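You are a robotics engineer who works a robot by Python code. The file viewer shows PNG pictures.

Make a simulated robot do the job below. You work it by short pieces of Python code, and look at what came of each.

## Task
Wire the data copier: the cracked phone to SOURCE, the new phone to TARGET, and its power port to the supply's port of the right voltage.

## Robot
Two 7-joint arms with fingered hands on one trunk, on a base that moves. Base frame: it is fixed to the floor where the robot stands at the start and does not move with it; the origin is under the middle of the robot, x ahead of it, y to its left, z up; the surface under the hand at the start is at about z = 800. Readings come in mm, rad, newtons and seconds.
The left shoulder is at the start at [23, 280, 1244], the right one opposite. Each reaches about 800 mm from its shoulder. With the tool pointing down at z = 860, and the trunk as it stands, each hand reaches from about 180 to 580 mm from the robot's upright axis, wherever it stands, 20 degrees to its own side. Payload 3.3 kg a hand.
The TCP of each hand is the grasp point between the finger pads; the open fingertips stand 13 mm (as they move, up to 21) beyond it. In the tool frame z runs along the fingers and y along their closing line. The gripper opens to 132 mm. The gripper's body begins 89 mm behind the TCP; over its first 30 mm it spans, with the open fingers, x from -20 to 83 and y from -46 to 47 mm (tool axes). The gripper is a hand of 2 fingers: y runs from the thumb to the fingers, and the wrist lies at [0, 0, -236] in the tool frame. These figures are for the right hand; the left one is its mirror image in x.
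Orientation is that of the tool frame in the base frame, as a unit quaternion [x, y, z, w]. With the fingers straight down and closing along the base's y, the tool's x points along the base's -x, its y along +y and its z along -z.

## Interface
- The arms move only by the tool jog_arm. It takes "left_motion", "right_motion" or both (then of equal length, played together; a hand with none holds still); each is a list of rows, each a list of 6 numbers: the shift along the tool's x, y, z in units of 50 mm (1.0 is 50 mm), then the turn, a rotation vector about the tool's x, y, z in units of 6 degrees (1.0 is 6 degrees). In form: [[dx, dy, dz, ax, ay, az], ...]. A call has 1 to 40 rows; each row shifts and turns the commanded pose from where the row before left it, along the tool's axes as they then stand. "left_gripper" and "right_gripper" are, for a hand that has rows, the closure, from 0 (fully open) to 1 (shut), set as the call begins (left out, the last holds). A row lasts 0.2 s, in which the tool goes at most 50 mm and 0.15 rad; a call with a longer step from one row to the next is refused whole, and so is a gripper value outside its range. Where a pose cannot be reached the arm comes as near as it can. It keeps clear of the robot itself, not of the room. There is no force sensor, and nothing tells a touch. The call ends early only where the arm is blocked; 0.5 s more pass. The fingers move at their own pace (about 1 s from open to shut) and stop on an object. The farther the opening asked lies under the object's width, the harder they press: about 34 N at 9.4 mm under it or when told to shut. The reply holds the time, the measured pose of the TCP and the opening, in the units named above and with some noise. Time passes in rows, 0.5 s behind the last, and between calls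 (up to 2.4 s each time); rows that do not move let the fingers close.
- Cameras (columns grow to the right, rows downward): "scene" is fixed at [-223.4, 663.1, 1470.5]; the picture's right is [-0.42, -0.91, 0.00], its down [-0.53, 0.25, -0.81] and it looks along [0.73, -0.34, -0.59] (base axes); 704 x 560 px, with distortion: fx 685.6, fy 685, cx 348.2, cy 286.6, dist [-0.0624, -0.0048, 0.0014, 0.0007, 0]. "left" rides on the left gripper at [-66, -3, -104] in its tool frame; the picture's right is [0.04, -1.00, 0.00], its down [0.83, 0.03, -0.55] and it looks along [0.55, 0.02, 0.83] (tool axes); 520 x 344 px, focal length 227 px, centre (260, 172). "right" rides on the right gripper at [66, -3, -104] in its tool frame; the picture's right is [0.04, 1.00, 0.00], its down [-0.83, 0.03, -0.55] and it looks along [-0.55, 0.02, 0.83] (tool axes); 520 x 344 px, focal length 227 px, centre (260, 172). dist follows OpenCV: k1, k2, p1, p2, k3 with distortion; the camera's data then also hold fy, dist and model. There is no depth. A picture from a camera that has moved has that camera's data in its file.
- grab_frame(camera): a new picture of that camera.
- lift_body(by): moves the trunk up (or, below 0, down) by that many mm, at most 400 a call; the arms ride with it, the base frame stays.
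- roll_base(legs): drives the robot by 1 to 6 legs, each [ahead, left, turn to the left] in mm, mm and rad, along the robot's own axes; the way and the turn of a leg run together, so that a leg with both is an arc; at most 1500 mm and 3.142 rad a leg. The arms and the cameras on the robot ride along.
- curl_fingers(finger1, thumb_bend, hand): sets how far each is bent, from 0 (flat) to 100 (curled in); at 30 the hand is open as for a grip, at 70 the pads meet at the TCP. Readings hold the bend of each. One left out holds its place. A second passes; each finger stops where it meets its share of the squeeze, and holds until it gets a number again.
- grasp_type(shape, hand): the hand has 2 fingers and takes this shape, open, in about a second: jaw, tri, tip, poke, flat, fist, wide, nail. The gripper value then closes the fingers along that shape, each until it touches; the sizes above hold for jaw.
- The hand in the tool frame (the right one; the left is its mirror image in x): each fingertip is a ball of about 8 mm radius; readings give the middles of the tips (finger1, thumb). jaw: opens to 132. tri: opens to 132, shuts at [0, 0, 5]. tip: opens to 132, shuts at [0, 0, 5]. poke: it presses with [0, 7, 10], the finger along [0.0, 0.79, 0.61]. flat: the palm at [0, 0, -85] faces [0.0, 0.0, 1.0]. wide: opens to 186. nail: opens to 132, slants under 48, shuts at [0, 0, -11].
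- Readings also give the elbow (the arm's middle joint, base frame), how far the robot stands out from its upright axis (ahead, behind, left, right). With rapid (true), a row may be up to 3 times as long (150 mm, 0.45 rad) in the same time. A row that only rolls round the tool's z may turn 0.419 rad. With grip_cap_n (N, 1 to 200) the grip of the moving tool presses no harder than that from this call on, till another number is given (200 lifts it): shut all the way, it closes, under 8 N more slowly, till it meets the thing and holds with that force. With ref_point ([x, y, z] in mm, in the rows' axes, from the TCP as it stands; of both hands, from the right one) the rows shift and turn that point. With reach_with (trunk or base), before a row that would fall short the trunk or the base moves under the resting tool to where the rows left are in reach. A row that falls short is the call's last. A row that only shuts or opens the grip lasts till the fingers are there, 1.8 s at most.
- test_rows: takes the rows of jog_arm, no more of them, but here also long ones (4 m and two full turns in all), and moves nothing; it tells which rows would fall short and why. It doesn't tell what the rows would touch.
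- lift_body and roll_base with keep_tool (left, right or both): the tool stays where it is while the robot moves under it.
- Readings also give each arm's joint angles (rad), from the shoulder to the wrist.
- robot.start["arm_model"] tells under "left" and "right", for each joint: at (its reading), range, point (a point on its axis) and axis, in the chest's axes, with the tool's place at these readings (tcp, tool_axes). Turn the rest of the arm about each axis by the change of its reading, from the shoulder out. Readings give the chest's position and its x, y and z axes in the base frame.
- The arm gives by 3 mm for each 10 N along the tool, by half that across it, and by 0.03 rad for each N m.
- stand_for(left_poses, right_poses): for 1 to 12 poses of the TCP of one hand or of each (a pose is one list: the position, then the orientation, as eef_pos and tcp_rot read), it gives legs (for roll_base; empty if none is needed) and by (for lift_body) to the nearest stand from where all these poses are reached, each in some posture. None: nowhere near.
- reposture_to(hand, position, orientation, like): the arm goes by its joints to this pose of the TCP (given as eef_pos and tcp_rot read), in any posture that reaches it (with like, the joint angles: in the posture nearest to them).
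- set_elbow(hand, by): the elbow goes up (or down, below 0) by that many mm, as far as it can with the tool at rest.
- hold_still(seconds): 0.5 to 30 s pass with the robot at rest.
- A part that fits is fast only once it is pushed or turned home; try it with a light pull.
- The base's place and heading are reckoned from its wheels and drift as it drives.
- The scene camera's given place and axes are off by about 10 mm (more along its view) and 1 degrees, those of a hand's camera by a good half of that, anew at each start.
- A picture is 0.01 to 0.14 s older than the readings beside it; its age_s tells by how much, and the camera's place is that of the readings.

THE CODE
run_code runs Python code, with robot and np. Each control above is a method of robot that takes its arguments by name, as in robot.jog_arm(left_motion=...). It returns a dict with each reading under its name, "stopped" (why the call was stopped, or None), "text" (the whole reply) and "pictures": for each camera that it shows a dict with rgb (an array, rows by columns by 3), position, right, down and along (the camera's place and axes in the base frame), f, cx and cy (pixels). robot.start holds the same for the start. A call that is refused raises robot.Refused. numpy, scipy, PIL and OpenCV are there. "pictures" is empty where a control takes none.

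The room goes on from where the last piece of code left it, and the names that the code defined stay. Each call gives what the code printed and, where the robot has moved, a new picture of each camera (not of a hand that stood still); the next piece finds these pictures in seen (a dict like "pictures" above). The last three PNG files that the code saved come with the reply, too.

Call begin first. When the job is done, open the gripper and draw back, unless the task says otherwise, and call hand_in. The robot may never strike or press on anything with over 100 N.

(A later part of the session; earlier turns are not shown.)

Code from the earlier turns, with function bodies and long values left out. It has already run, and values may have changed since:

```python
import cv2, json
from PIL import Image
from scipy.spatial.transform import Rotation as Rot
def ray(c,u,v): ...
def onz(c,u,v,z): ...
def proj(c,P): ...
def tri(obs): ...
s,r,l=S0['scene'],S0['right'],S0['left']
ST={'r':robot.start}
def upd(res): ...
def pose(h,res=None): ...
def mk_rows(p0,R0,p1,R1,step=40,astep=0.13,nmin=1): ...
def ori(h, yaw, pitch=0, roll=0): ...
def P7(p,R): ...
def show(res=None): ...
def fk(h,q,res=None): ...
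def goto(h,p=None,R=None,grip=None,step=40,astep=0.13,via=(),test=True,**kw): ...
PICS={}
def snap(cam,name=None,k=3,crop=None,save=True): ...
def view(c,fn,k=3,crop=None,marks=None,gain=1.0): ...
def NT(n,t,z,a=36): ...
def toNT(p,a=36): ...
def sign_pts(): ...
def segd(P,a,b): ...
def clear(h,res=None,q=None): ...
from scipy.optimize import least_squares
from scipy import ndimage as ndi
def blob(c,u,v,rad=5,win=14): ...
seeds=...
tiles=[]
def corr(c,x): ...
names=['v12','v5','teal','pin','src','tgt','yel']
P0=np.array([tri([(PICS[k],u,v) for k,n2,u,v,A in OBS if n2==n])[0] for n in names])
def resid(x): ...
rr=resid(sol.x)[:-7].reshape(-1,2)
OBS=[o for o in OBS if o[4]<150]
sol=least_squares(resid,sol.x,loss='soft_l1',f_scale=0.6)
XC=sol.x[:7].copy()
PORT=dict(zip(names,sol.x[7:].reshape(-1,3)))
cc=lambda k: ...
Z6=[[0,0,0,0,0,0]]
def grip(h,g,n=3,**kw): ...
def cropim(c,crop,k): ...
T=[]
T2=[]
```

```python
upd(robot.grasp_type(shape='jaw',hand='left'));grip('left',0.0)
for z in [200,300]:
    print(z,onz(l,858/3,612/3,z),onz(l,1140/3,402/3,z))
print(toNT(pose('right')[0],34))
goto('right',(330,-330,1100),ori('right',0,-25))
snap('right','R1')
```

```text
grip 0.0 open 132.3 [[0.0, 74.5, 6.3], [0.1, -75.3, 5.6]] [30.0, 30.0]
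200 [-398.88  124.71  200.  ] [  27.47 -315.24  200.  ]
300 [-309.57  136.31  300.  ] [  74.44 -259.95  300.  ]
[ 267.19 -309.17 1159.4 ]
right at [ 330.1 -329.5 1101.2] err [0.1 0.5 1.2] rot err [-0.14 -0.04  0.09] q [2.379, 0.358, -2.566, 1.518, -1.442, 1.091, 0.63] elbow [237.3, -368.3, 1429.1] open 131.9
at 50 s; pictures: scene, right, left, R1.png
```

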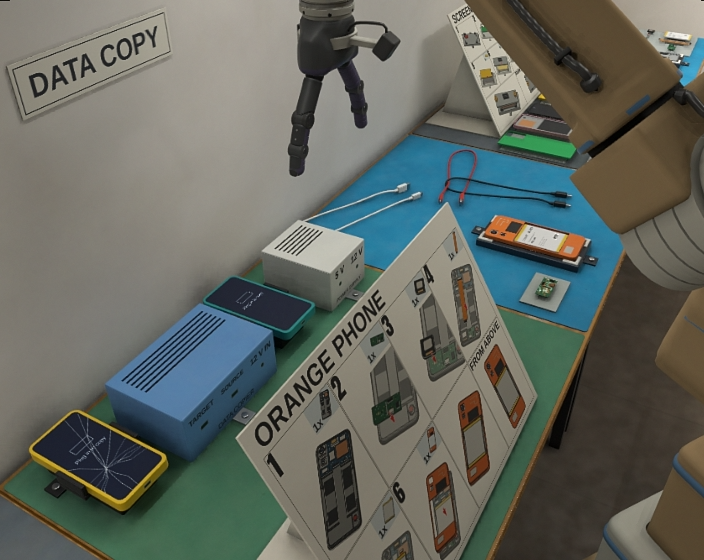

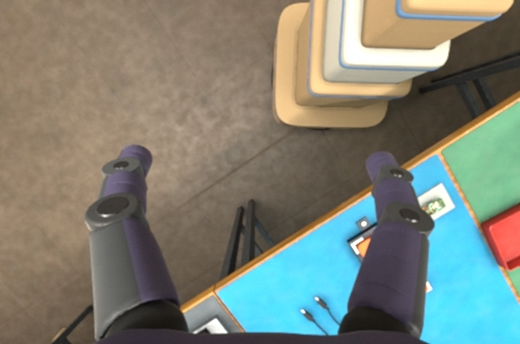

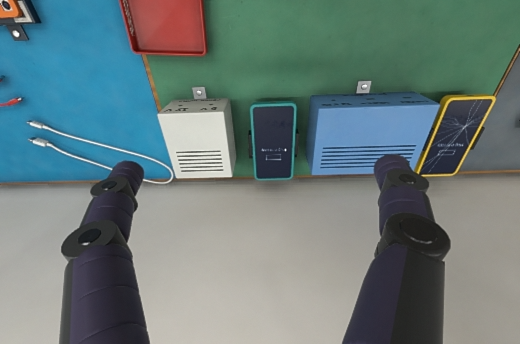

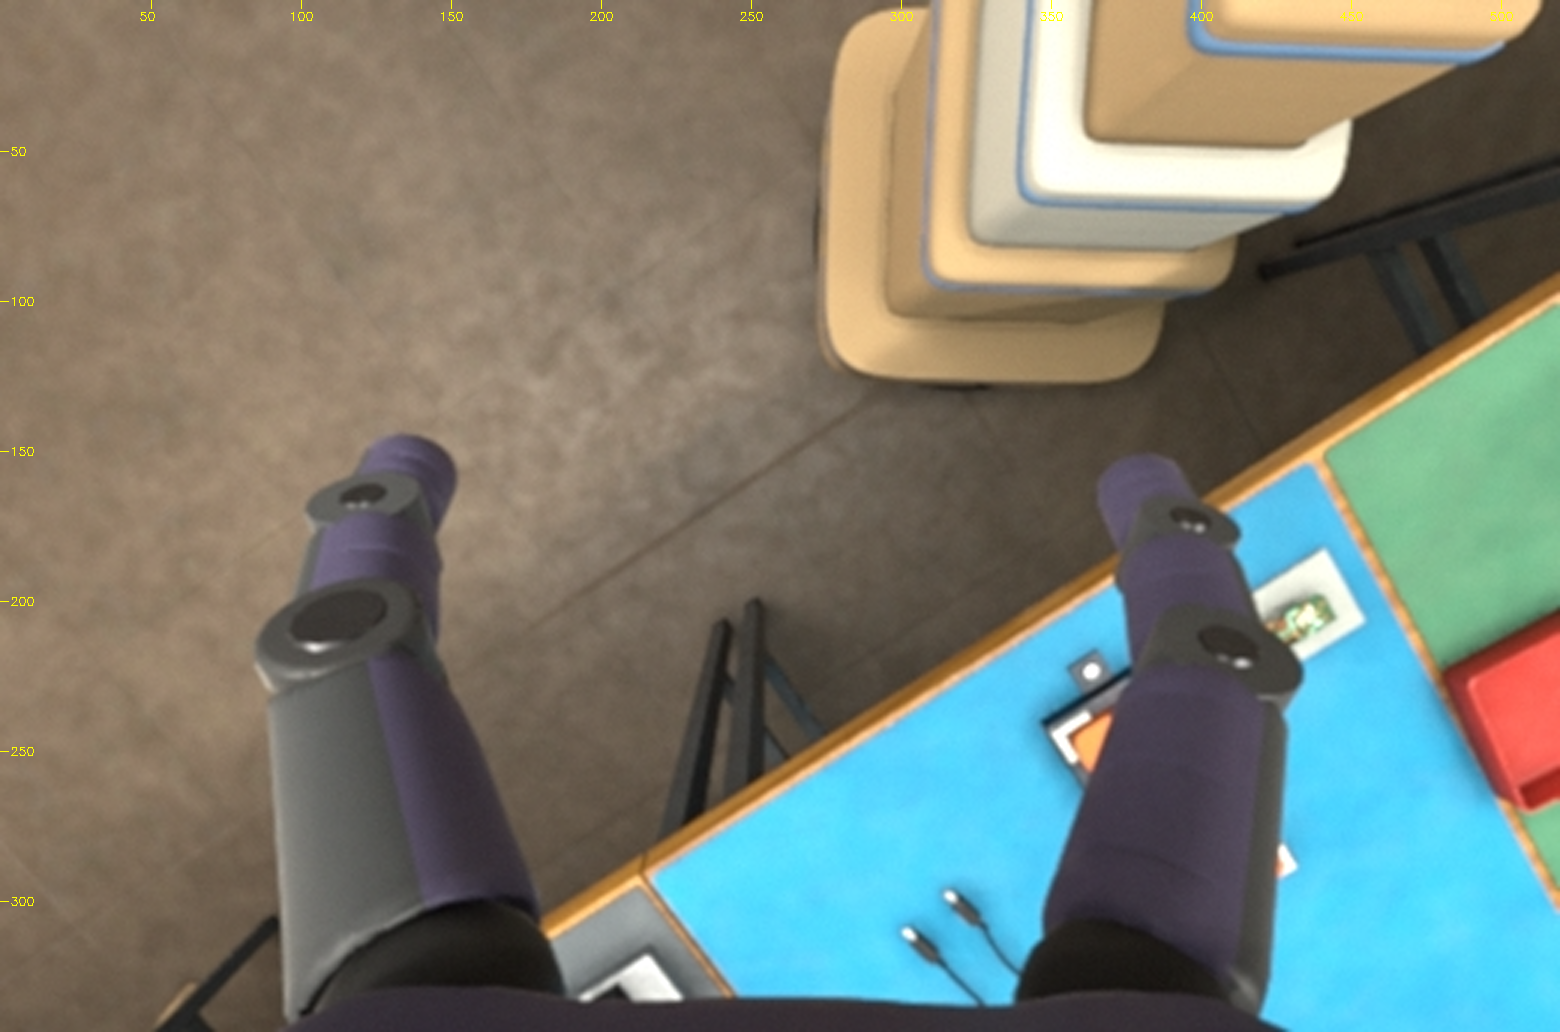

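```python
c=PICS['R1']
for z in [100,200,250]:
    print(z,[onz(c,u/3,v/3,z)[:2] for u,v in [(828,150),(980,383),(1160,340),(880,10),(845,360),(1145,365)]])
for z in [400,450]: print(z,[onz(c,u/3,v/3,z)[:2] for u,v in [(930,280),(1225,285)]])
for z in [600,660]: print(z,[onz(c,u/3,v/3,z)[:2] for u,v in [(1025,200),(1335,195)]])
for z in [820,870]: print(z,[onz(c,u/3,v/3,z)[:2] for u,v in [(1195,45),(1510,40)]])
print('legs',[toNT(onz(c,u/3,v/3,0),34) for u,v in [(753,600),(722,622),(1260,270),(1298,245)]])
print('edge',[toNT(onz(c,u/3,v/3,803),34) for u,v in [(642,858),(1560,277)]])
print(tri([(c,753/3,600/3),(r,643/3,280/3)]))
```

```text
100 [array([ -90.53, -252.25]), array([253.31,  12.39]), array([173.9 , 300.27]), array([-290.52, -183.38]), array([ 225.15, -209.72]), array([214.38, 280.4 ])]
200 [array([ -54.56, -259.42]), array([258.69, -18.33]), array([186.34, 243.94]), array([-236.75, -196.68]), array([ 233.03, -220.68]), array([223.21, 225.83])]
250 [array([ -36.58, -263.  ]), array([261.37, -33.68]), array([192.56, 215.77]), array([-209.87, -203.33]), array([ 236.97, -226.15]), array([227.63, 198.55])]
400 [array([ 153.87, -147.96]), array([145.46, 200.89])]
450 [array([ 163.57, -159.18]), array([155.67, 168.5 ])]
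600 [array([ 122.51, -114.52]), array([106.8 , 158.57])]
660 [array([ 140.9 , -135.51]), array([126.7, 111.3])]
820 [array([ 105.9 , -105.07]), array([95.29, 70.27])]
870 [array([ 131.63, -133.27]), array([122.33,  20.36])]
legs [array([ 350.93, -655.25,    0.  ]), array([ 355.91, -726.43,    0.  ]), array([319.9 , 409.49,   0.  ]), array([317.31, 484.61,   0.  ])]
edge [array([ 280.93, -680.21,  803.  ]), array([258.89,  -0.42, 803.  ])]
(array([ 665.94, -347.48,  -20.02]), [2.87, 2.87])
at 50 s; pictures: none, as the robot has not moved
```

```python
goto('right',(330,-280,1150),ori('right',0,0))
goto('left',NT(560,20,1160),ori('left',35))
res=upd(robot.roll_base(legs=[[273,-334,0]]));print(res['robot x, y, heading'],res['left_eef_pos'])
res=upd(robot.roll_base(legs=[[0,0,-0.43]],keep_tool='left'));show()
snap('left','B1')
```

```text
right at [ 330.5 -280.  1149.6] err [ 0.5  0.  -0.4] rot err [ 0.   -0.46  0.  ] q [2.66, 0.602, -2.201, 2.019, -1.272, 0.771, 1.255] elbow [159.0, -426.0, 1457.0] open 131.9
left at [ 440.8  346.4 1159.6] err [-0.49  1.06 -0.4 ] rot err [-0.03  0.11 -0.02] q [2.459, 0.382, -2.482, 1.276, -1.386, 0.888, 1.21] elbow [220.7, 374.3, 1440.5] open 132.3
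[277.7, -341.2, 0.002] [716.1, 10.2, 1159.4]
t 57.4
left_eef_pos [716.8, 10.4, 1158.5]
left_tcp_rot [0.953, 0.303, 0.003, -0.001]
left_opening 132.3
left_joint angles [2.651, 0.677, -2.499, 1.569, -1.484, 0.744, 1.33]
left_elbow [509.0, 76.0, 1440.2]
right_eef_pos [554.9, -670.6, 1148.6]
right_tcp_rot [0.084, 0.996, 0.0, 0.001]
right_opening 131.9
right_joint angles [2.655, 0.602, -2.204, 2.014, -1.272, 0.773, 1.25]
right_elbow [361.0, -787.2, 1458.3]
trunk travel left (down, up) [-526.0, 235.0]
robot x, y, heading [281.1, -337.8, -0.168]
stands out [439.0, 304.0, 526.0, 498.0]
chest position [284.7, -339.2, 1243.6]
chest axes [[0.9857, -0.1677, -0.0175], [0.1677, 0.9858, -0.0004], [0.0173, -0.0026, 0.9998]]
at 57 s; pictures: scene, right, left, B1.png
```

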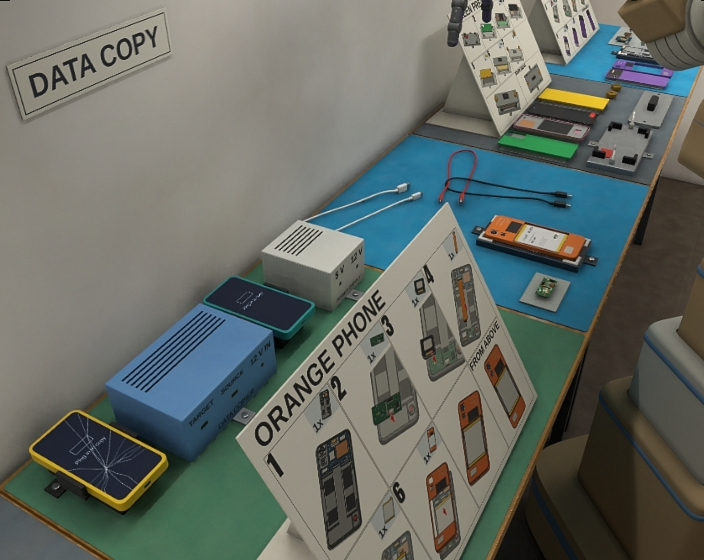

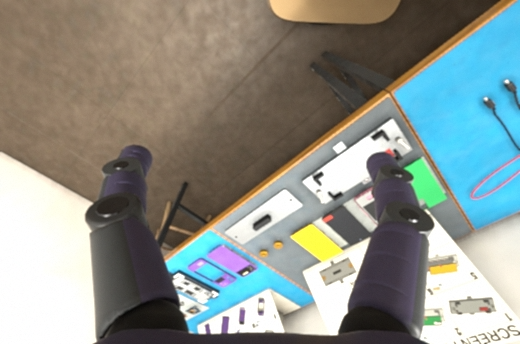

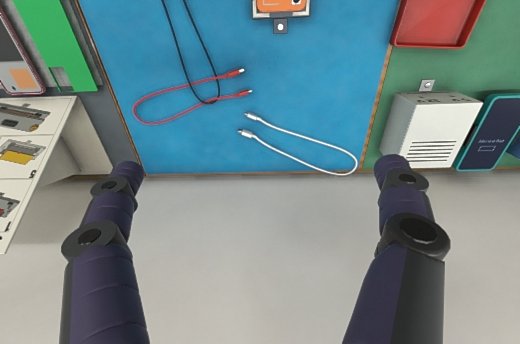

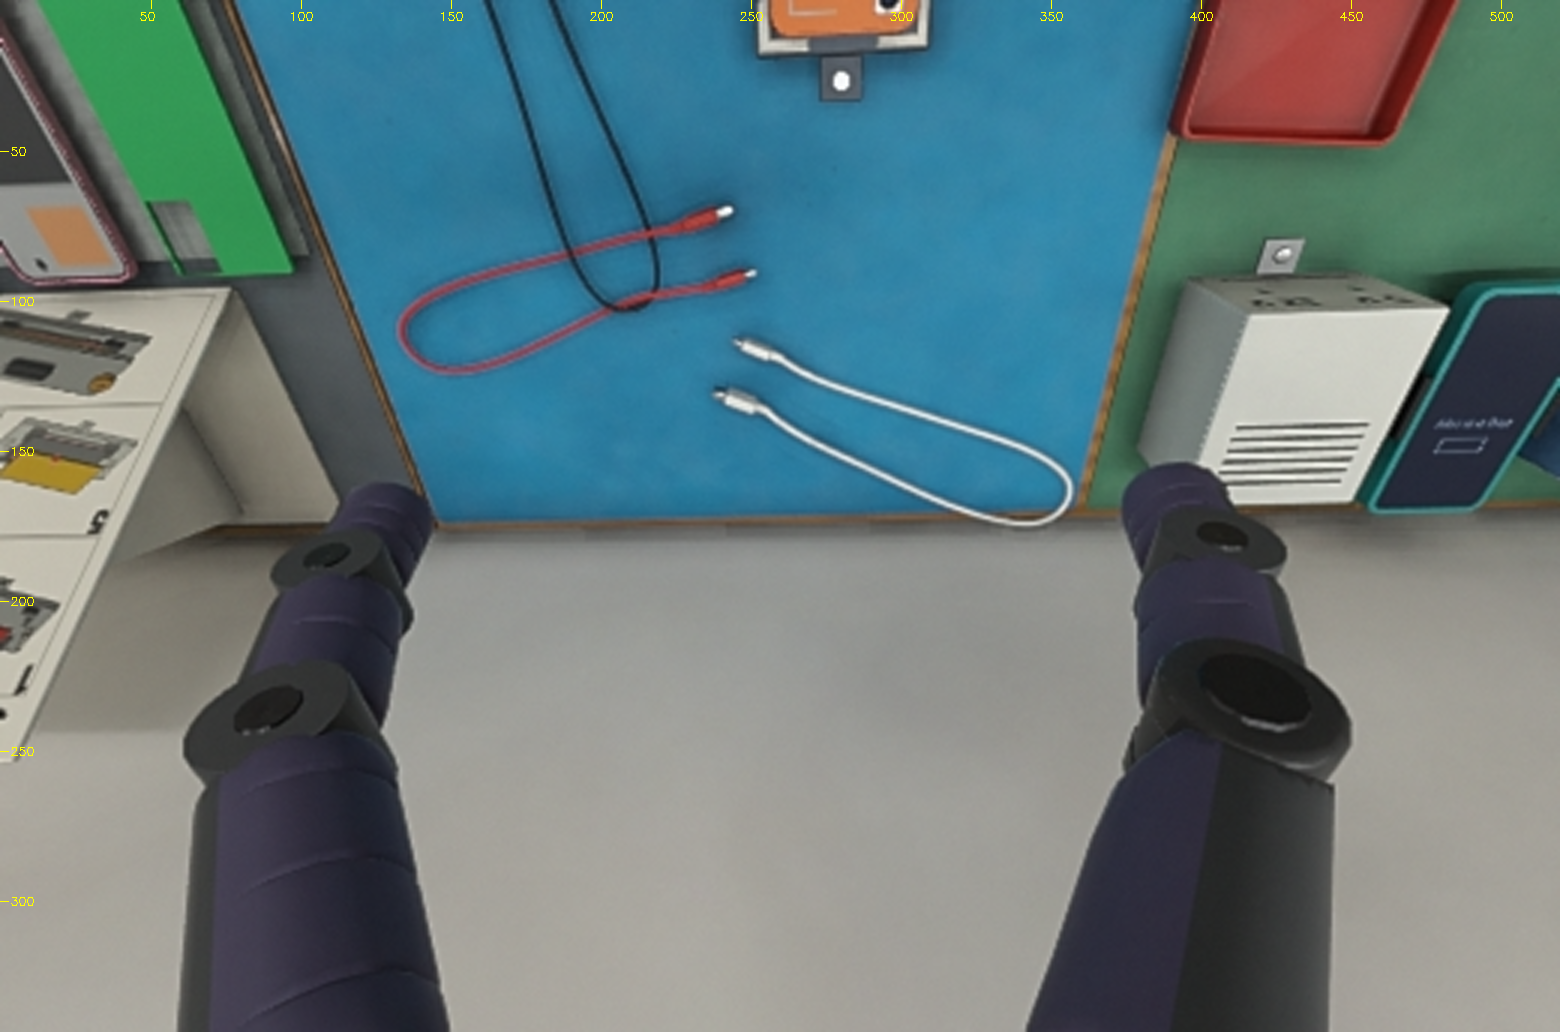

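```python
print(res['text'][:300])
c=cc('B1');print('12V check',proj(c,PORT['v12']),proj(c,PORT['v5']))
for n,(u,v) in dict(wA=(740,400),wC=(757,350),rA=(700,218),rC=(730,279),rloop=(402,330),wloop=(1070,490),bloop=(625,309),wall=(700,522),sign2=(232,290)).items():
    print(n,toNT(onz(c,u/3,v/3,806),35.3))
N=lambda n,t,z:NT(n,t,z,35.3)
tN=lambda p:toNT(p,35.3)
goto('left',N(665,-430,900),ori('left',35))
c=snap('left','B2');view(c,'z.png',7,(150,60,370,230))
```

```text
t: 57.4
left_eef_pos: [716.8, 10.4, 1158.5]
left_tcp_rot: [0.953, 0.303, 0.003, -0.001]
left_opening: 132.3
left_shape: jaw
left_bend: [30.0, 30.0]
left_fingertips: [[0.0, 74.5, 6.3], [0.1, -75.3, 5.6]]
left_joint angles: [2.651, 0.677, -2.499, 1.569, -1.484, 0.744, 1.33]
left_elbow: [509.0, 76.0, 1
12V check [421.04  96.53] [452.16  95.55]
wA [ 725.88 -441.67  806.  ]
wC [ 688.76 -427.36  806.  ]
rA [ 602.37 -458.39  806.  ]
rC [ 640.13 -442.46  806.  ]
rloop [ 667.24 -670.54  806.  ]
wloop [ 809.08 -189.4   806.  ]
bloop [ 657.59 -514.52  806.  ]
wall [ 832.08 -481.37  806.  ]
sign2 [ 636.82 -775.54  806.  ]
left at [793.2  31.5 900.3] err [ 1.99 -1.84  0.3 ] rot err [-0.14  0.07 -0.28] q [1.812, 0.77, -2.238, 1.229, -1.133, 0.316, 1.26] elbow [600.1, 77.6, 1273.5] open 132.3
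at 60 s; pictures: scene, left, B2.png, z.png
```

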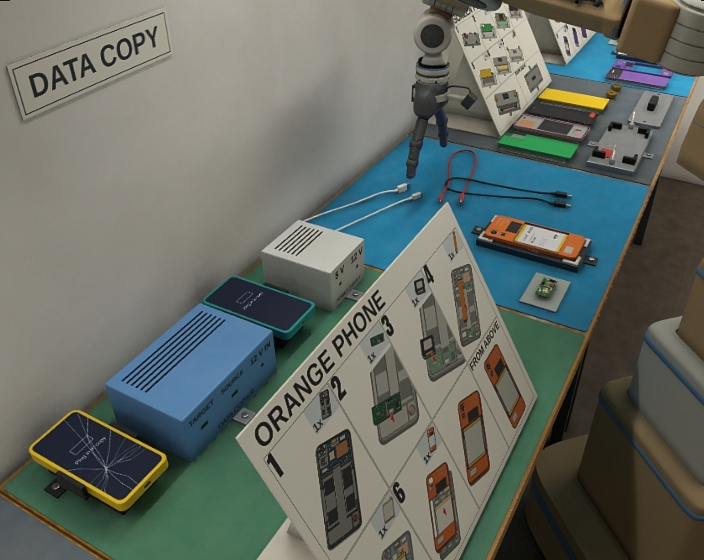

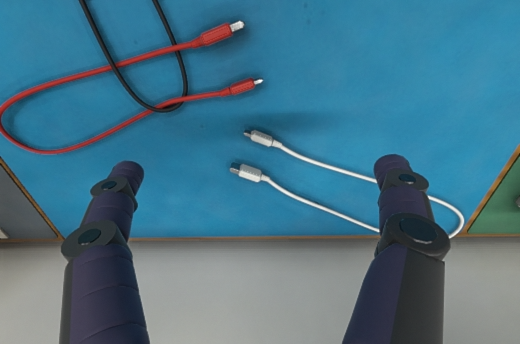

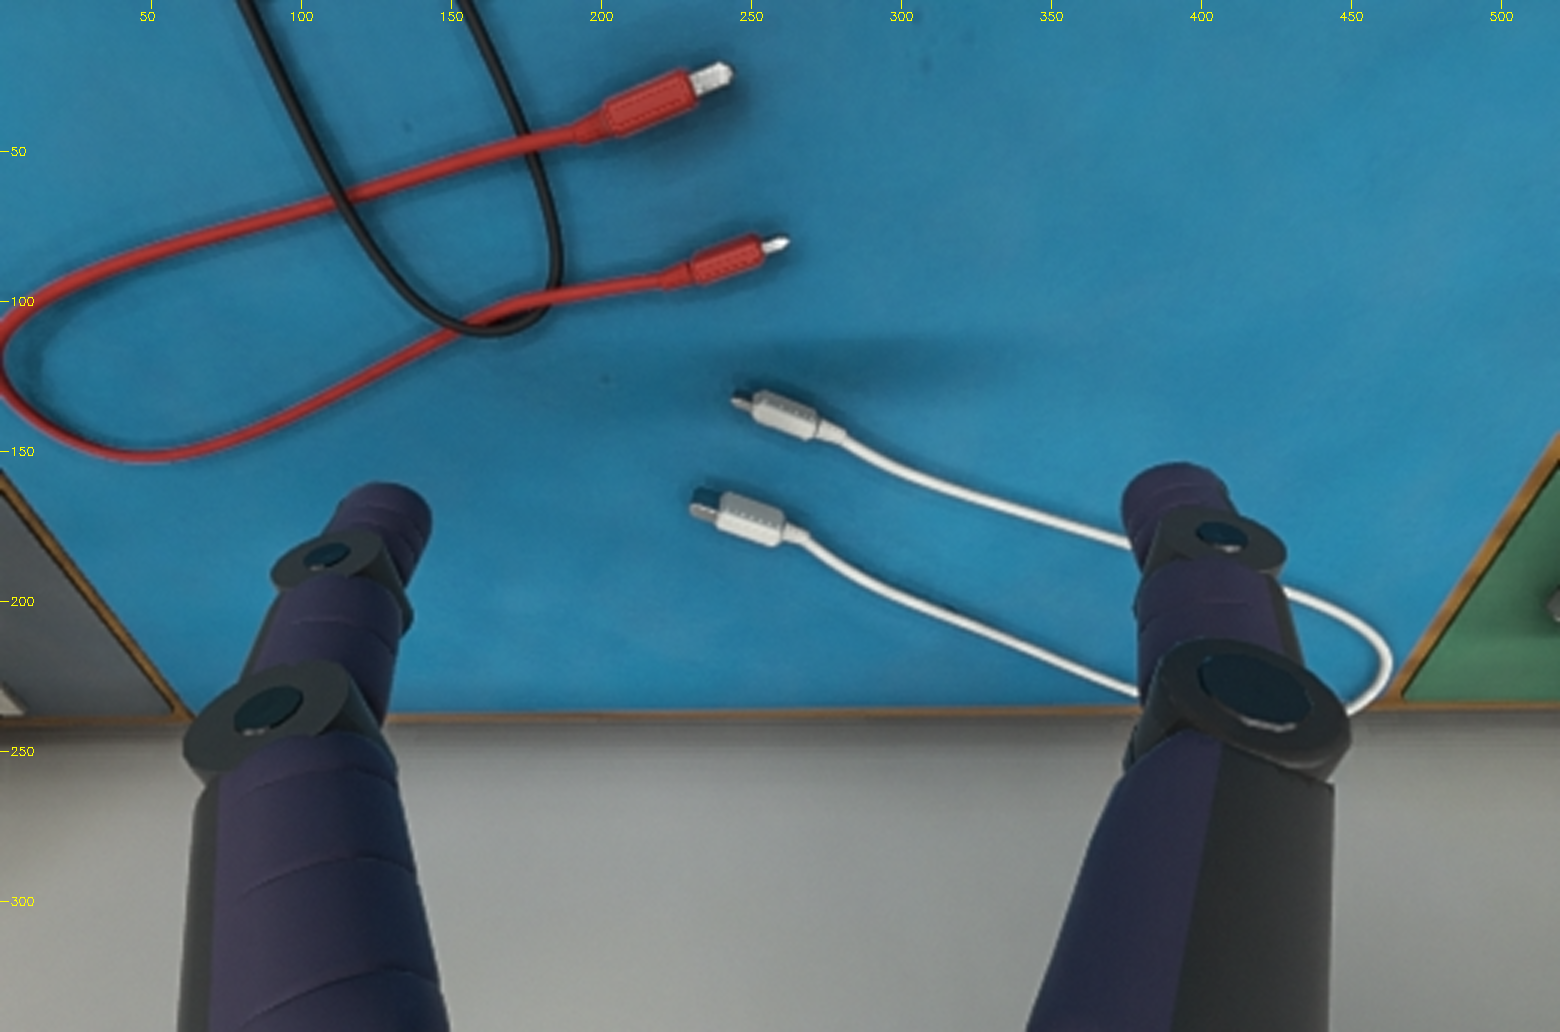

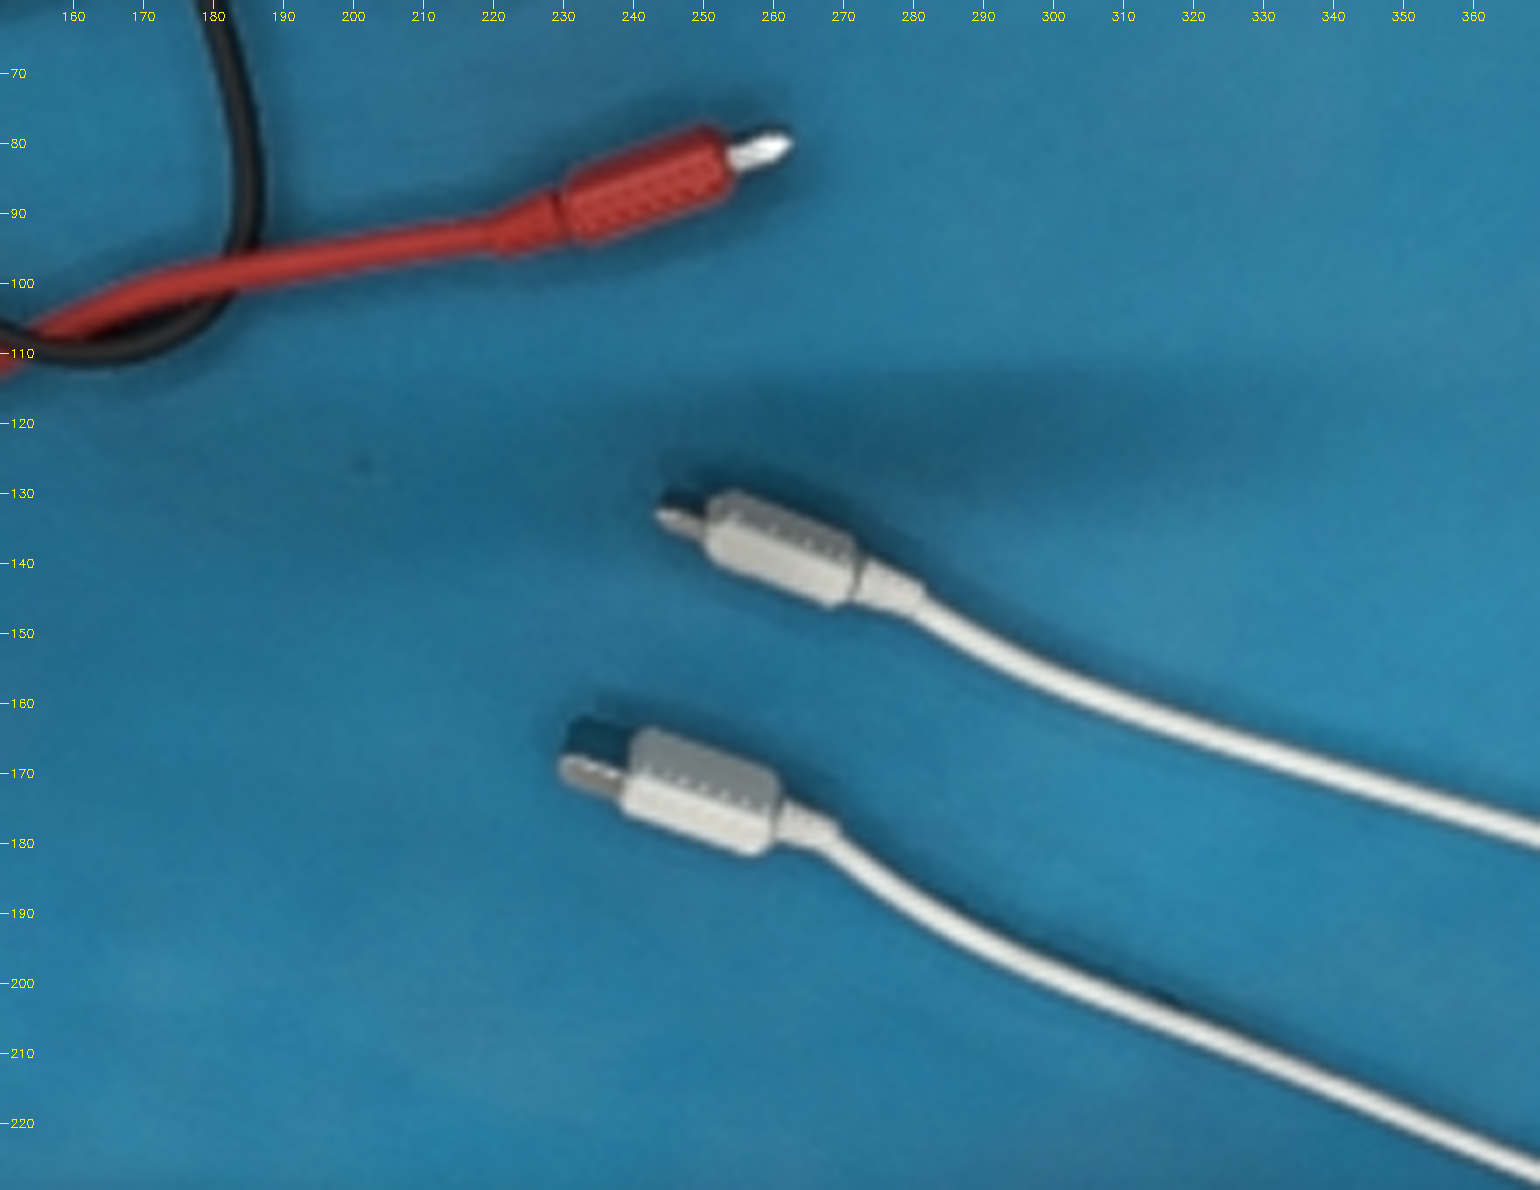

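```python
goto('left',N(690,-440,835),ori('left',35))
c=snap('left','B3',save=False);view(c,'z1.png',8,(170,60,350,220))
goto('left',N(690,-475,835),ori('left',110,20),via=[(N(690,-470,870),ori('left',110))])
c=snap('left','B4',save=False);view(c,'z2.png',8,(190,110,370,260))
```

```text
left at [818.   38.2 835.2] err [ 0.61 -1.42  0.2 ] rot err [ 0.07 -0.22  0.2 ] q [1.541, 0.623, -2.173, 0.813, -1.058, 0.389, 1.08] elbow [618.0, 38.7, 1216.2] open 132.3
left at [837.3  11.8 834.3] err [-0.32  0.74 -0.7 ] rot err [-0.32 -0.05 -0.32] q [1.087, 0.291, -0.241, 0.368, -0.749, -1.541, 1.107] elbow [616.3, -34.0, 1132.8] open 132.3
at 67 s; pictures: scene, left, z1.png, z2.png
```

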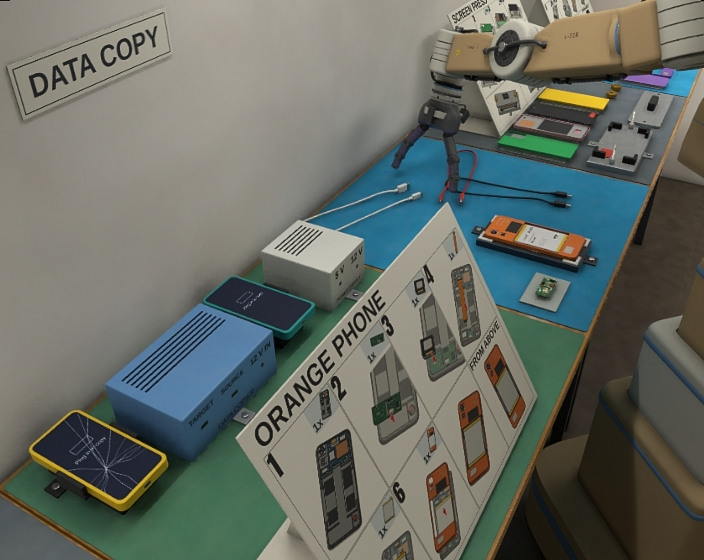

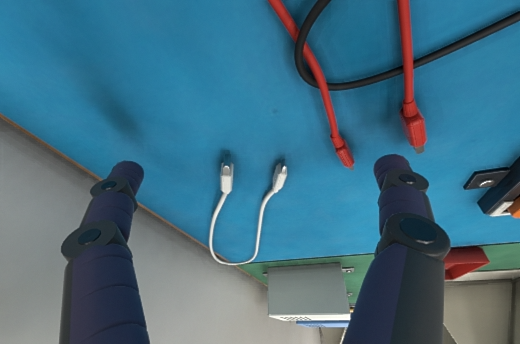

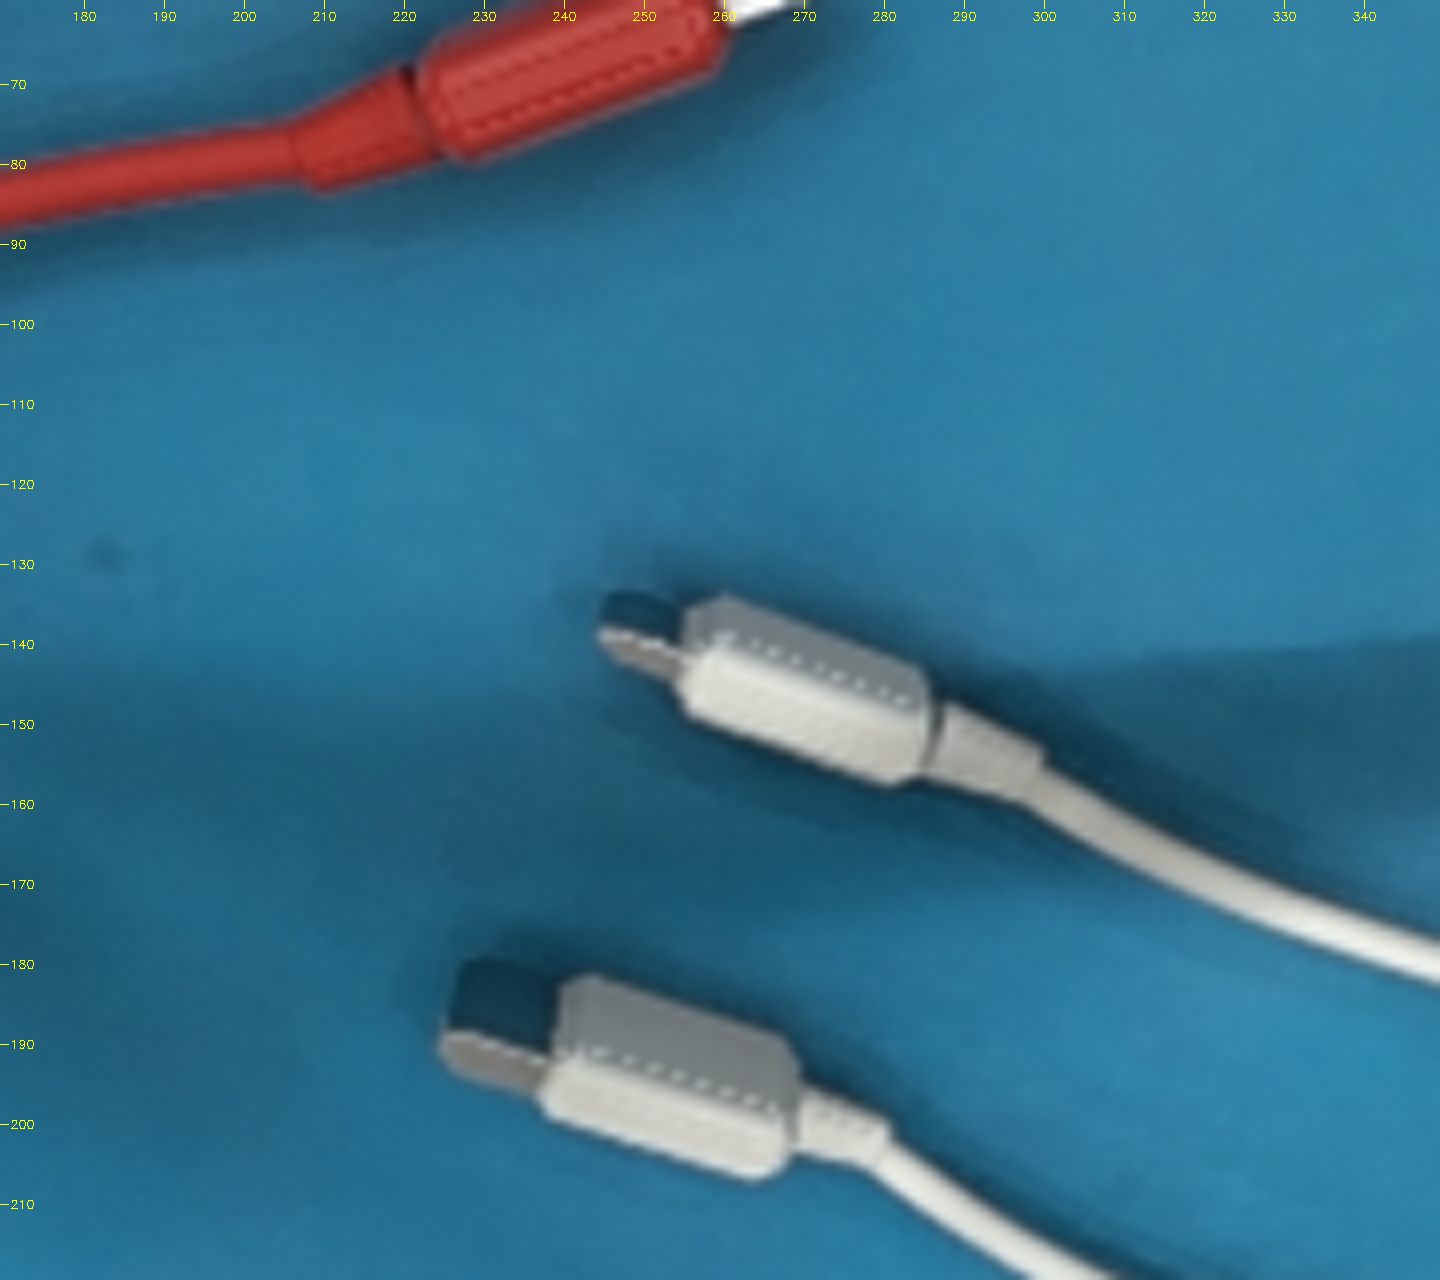

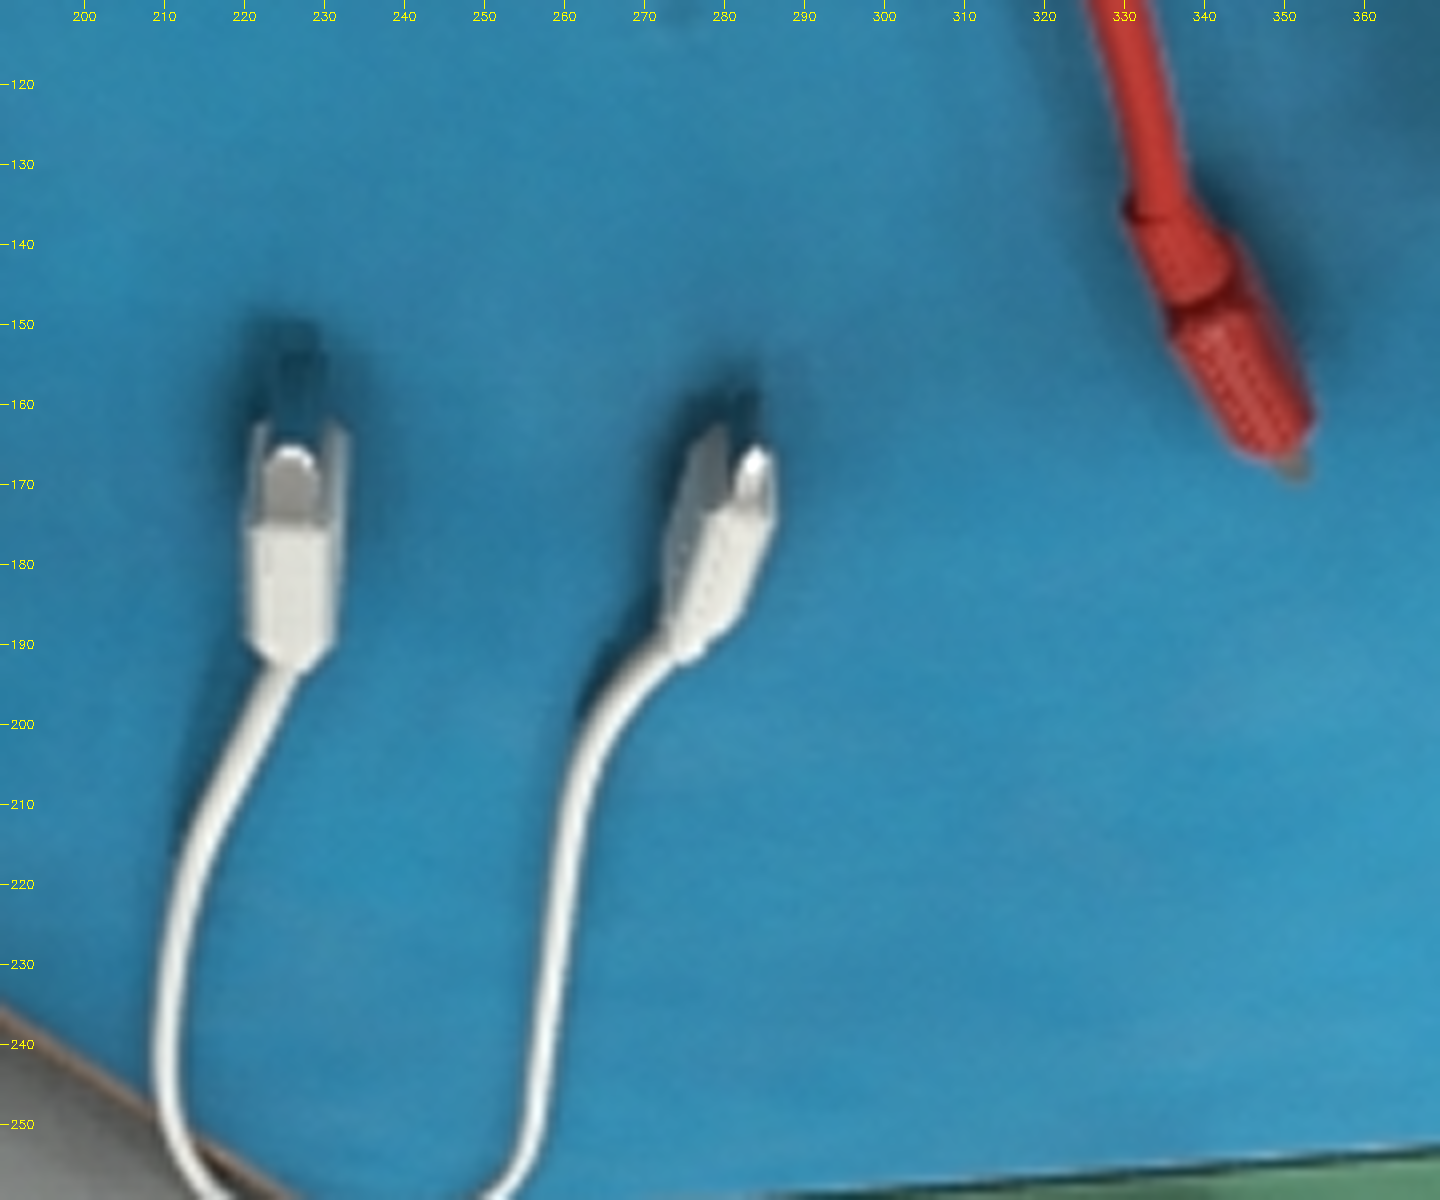

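```python
def zp(crop,k,X,Y): return crop[0]+X/k-0.5,crop[1]+Y/k-0.5
a=cc('B3');b=cc('B4');ca=(170,60);cb=(190,110)
def T2(p,q):
    P,e=tri([(a,*zp(ca,8,*p)),(b,*zp(cb,8,*q))]);return tN(P),e
print('A shell tip top',T2((441,1047),(290,450)))
print('A body front top',T2((545,1078),(287,527)))
print('A body rear top',T2((778,1158),(290,648)))
print('C tip top',T2((599,636),(757,452)))
print('C body front top',T2((682,692),(745,513)))
print('C body rear top',T2((908,768),(710,625)))
print('mat speck',tri([(a,*zp(ca,8,104,554)),(b,275,111),(cc('B2'),201.3,126)]))
goto('left',N(650,-450,930),ori('left',110,0))
goto('left',N(620,-450,960),ori('left',35,0))
```

```text
A shell tip top (array([ 714.55, -462.39,  815.17]), [0.51, 0.51])
A body front top (array([ 718.22, -453.69,  815.96]), [0.0, 0.0])
A body rear top (array([ 727.3 , -433.95,  815.62]), [0.67, 0.67])
C tip top (array([ 678.32, -446.27,  811.48]), [0.6, 0.6])
C body front top (array([ 681.41, -440.19,  813.65]), [1.29, 1.29])
C body rear top (array([ 688.64, -422.99,  813.66]), [1.25, 1.25])
mat speck (array([831.36,  -6.52, 801.37]), [0.77, 0.84, 1.04])
NOT MOVED: left hand would fall short: row 2, 3 (row 2: joint 5, 6 at its end (1 is at the shoulder); short by 20.0 mm and 0.07 rad; another posture of the arm reaches the last pose; with reach_with the robot looks for a place from which the rows are in reach)
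left fingertips at the last pose, as now bent (base frame): [[860.0, 34.0, 926.0], [720.0, -16.0, 926.0]]
NOT MOVED: left hand would fall short: row 5, 6, 7, 8, 9, 10, 11 (row 5: joint 6 at its end (1 is at the shoulder); short by 5.0 mm and 0.052 rad; another posture of the arm reaches the last pose; with reach_with the robot looks for a place from which the rows are in reach)
left fingertips at the last pose, as now bent (base frame): [[808.0, -69.0, 956.0], [723.0, 54.0, 956.0]]
at 67 s; pictures: scene
```

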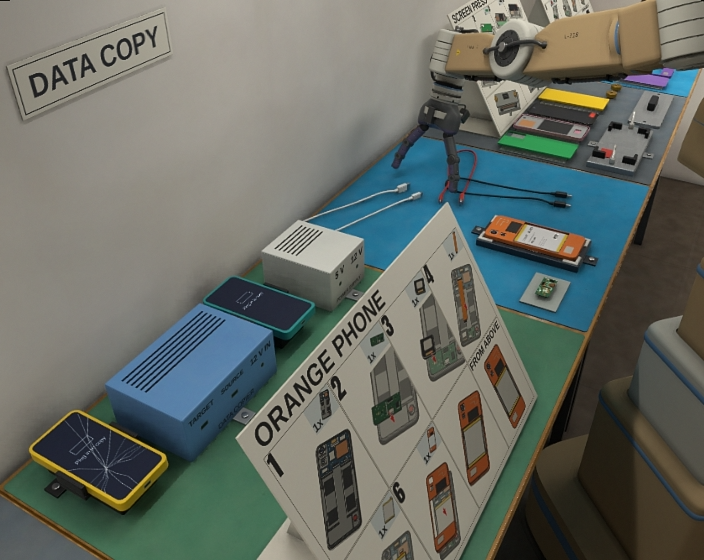

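```python
r_=goto('left',N(680,-470,930),None)
if r_ is not None:
    res=upd(robot.reposture_to(hand='left',position=[float(x) for x in N(620,-430,980)],orientation=[float(x) for x in ori('left',35).as_quat()],like=[2.0,0.7,-2.3,1.4,-1.2,0.4,1.25]))
    show()
```

```text
left at [827.7  10.9 928.8] err [ 1.13  1.54 -1.2 ] rot err [-0.17 -0.04  0.06] q [1.295, 0.307, 0.009, 0.255, -1.408, -1.836, 1.634] elbow [635.2, -23.3, 1192.0] open 132.3
t 72.5
left_eef_pos [755.0, 7.4, 980.5]
left_tcp_rot [0.953, 0.303, 0.0, 0.002]
left_opening 132.3
left_joint angles [2.049, 0.86, -2.18, 1.55, -1.325, 0.302, 1.417]
left_elbow [574.0, 104.3, 1322.3]
right_eef_pos [555.2, -670.1, 1148.7]
right_tcp_rot [0.084, 0.996, 0.0, 0.001]
right_opening 131.9
right_joint angles [2.656, 0.602, -2.206, 2.016, -1.271, 0.773, 1.251]
right_elbow [362.5, -783.9, 1460.4]
trunk travel left (down, up) [-526.0, 235.0]
robot x, y, heading [281.1, -337.8, -0.166]
stands out [476.0, 304.0, 561.0, 497.0]
chest position [287.3, -339.2, 1244.2]
chest axes [[0.9858, -0.1671, -0.0178], [0.1671, 0.9859, -0.0006], [0.0177, -0.0024, 0.9998]]
at 73 s; pictures: scene, left
```

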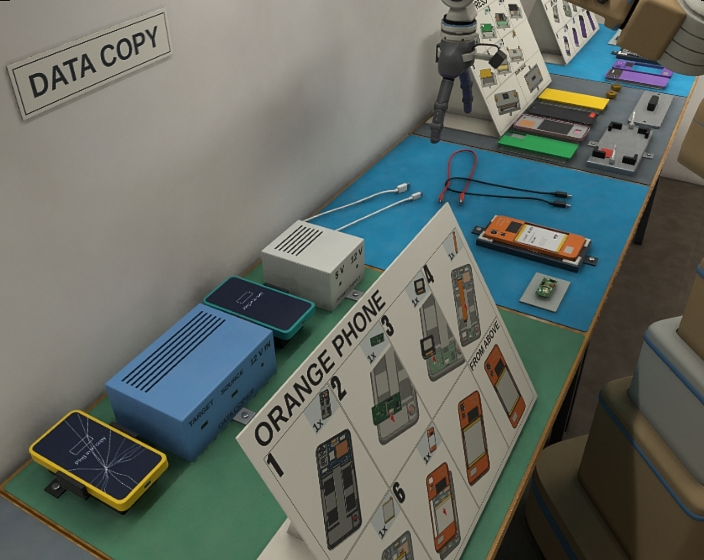

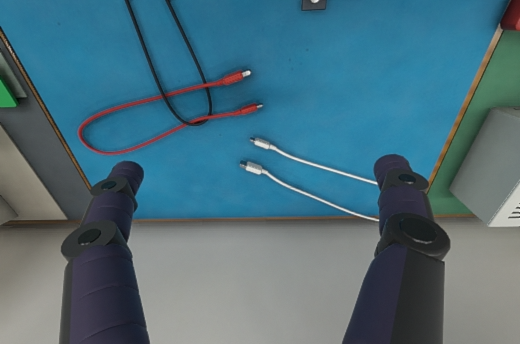

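```python
res=upd(robot.roll_base(legs=[[0,0,-0.25]]));print(res['robot x, y, heading'],tN(res['left_eef_pos']))
goto('left',N(685,-431,870),ori('left',-77),grip=0.55,via=[(N(640,-431,940),ori('left',-20))])
c=snap('left','W1',save=False);view(c,'z1.png',8,(170,70,350,220))
```

```text
[276.3, -342.6, -0.409] [ 604.74 -572.03  980.1 ]
left at [808.7  44.  870.5] err [ 0.59 -0.08  0.5 ] rot err [-0.14 -0.18  0.25] q [1.775, 1.234, -2.161, 1.407, -1.176, 0.122, -0.759] elbow [626.9, 107.2, 1248.2] open 58.9
at 77 s; pictures: scene, right, left, z1.png
```

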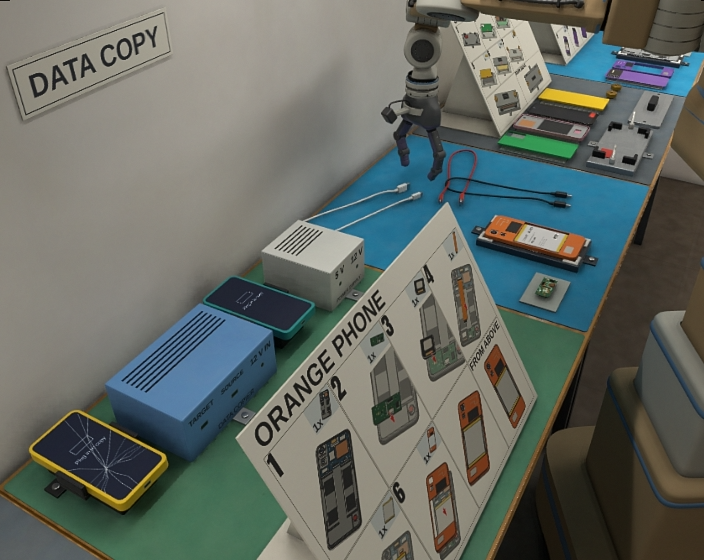

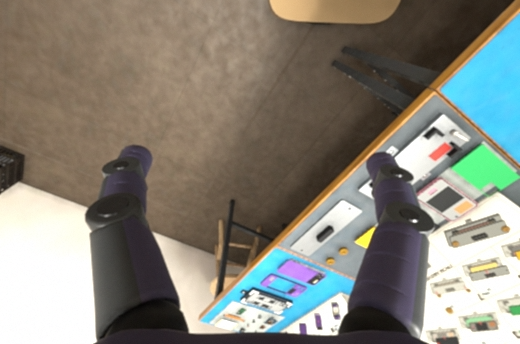

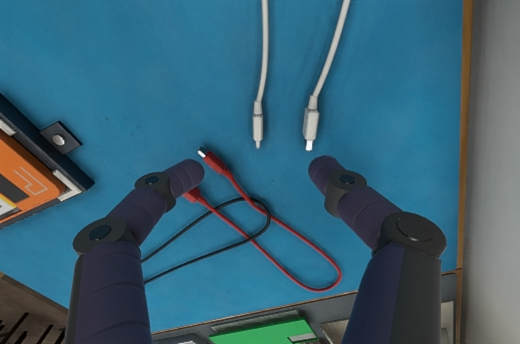

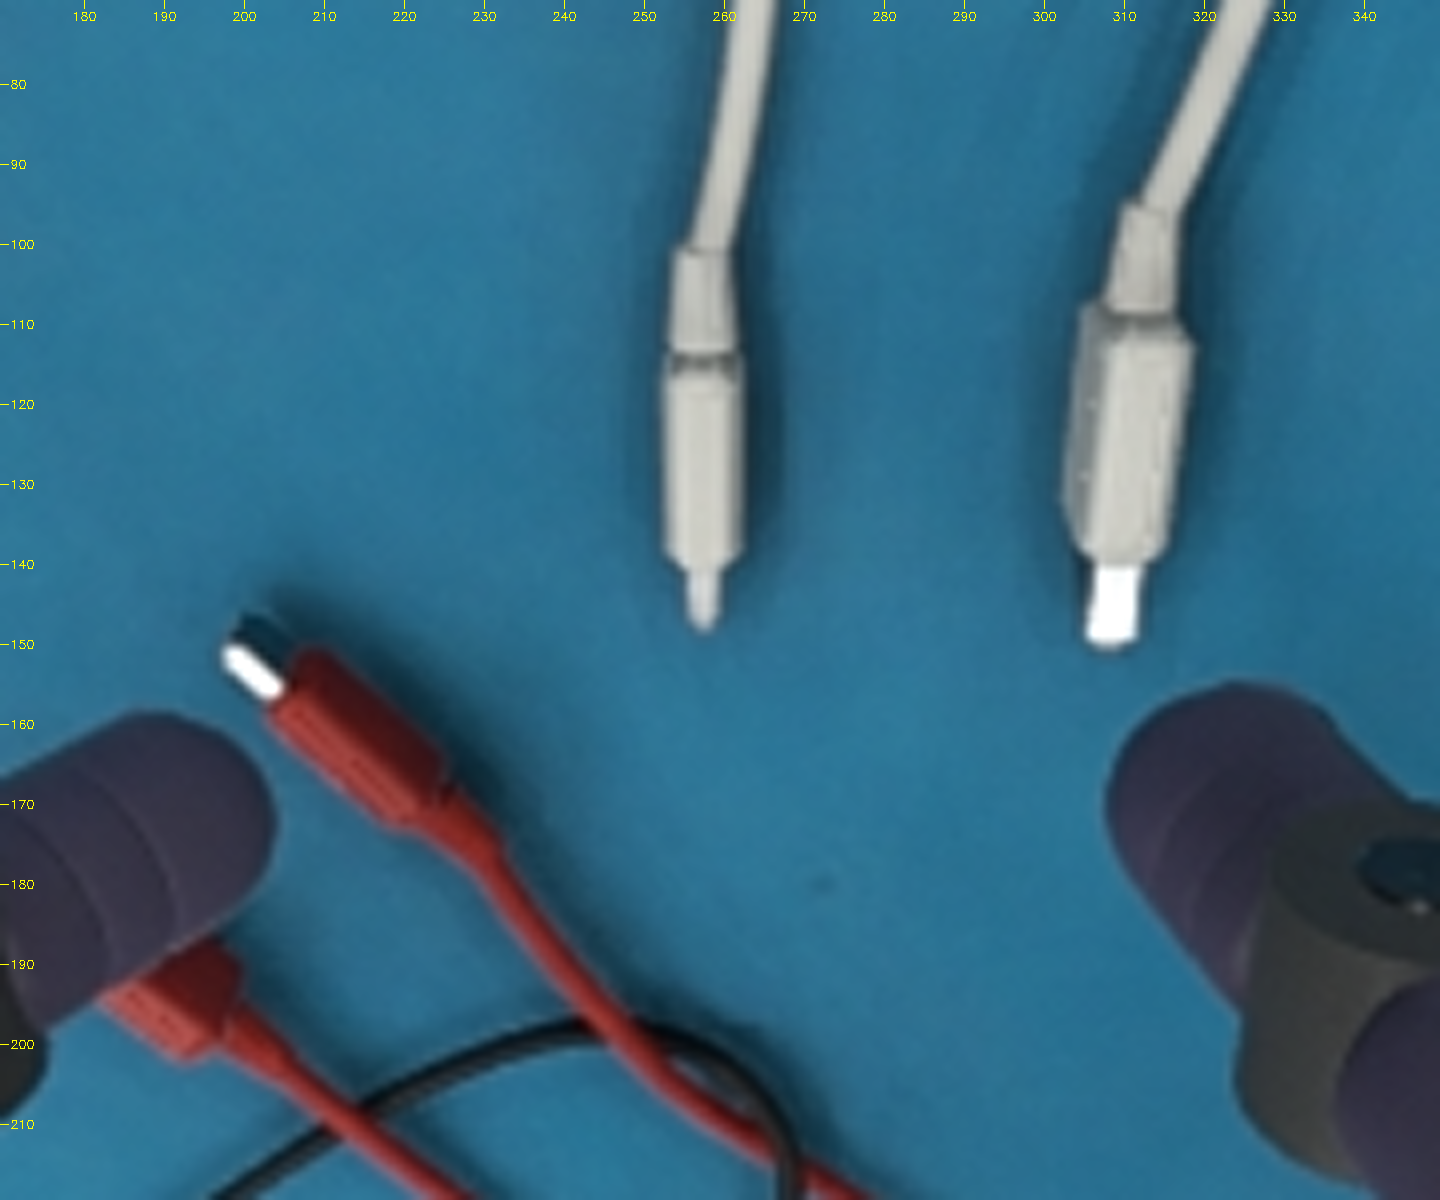

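```python
ZT=801.0
c=cc('W1');p,R=pose('left')
tips=np.array(ST['r']['left_fingertips'])
print('tips px',proj(c,p+R.apply(tips)),'nominal',proj(PICS['W1'],p+R.apply(tips)))
print('cam in tool',R.inv().apply(c['position']-p))
f_=onz(c,257,139.5,ZT+12);r_=onz(c,257,116.5,ZT+12);print(tN(f_),tN(r_),np.degrees(np.arctan2(*(f_-r_)[1::-1])))
mid=(f_+r_)/2;yaw=np.degrees(np.arctan2(*(f_-r_)[1::-1]));Rg=ori('left',yaw)
tgt=mid+Rg.apply([0,8,0]);tgt[2]=835
goto('left',tgt,Rg,grip=0.76)
tgt[2]=817
goto('left',tgt,Rg,step=6)
c=snap('left','W2',save=False);view(c,'z1.png',7,(160,90,360,240))
```

```text
tips px [[188.51 171.78]
 [321.36 169.11]] nominal [[192.59 167.89]
 [328.29 163.59]]
cam in tool [ -70.36   -6.25 -102.85]
[ 683.04 -436.27  813.  ] [ 690.79 -419.69  813.  ] -79.74151391090821
left at [800.3  46.7 833.9] err [ 0.25  0.48 -1.1 ] rot err [ 0.23  0.1  -0.04] q [1.665, 1.237, -2.171, 1.408, -1.047, 0.103, -0.787] elbow [628.0, 107.1, 1239.3] open 30.2
left at [798.7  46.3 817.6] err [-1.35  0.08  0.6 ] rot err [-0.16 -0.01 -0.29] q [1.602, 1.208, -2.175, 1.367, -0.991, 0.119, -0.784] elbow [630.3, 102.1, 1228.1] open 30.2
at 79 s; pictures: scene, left, z1.png
```

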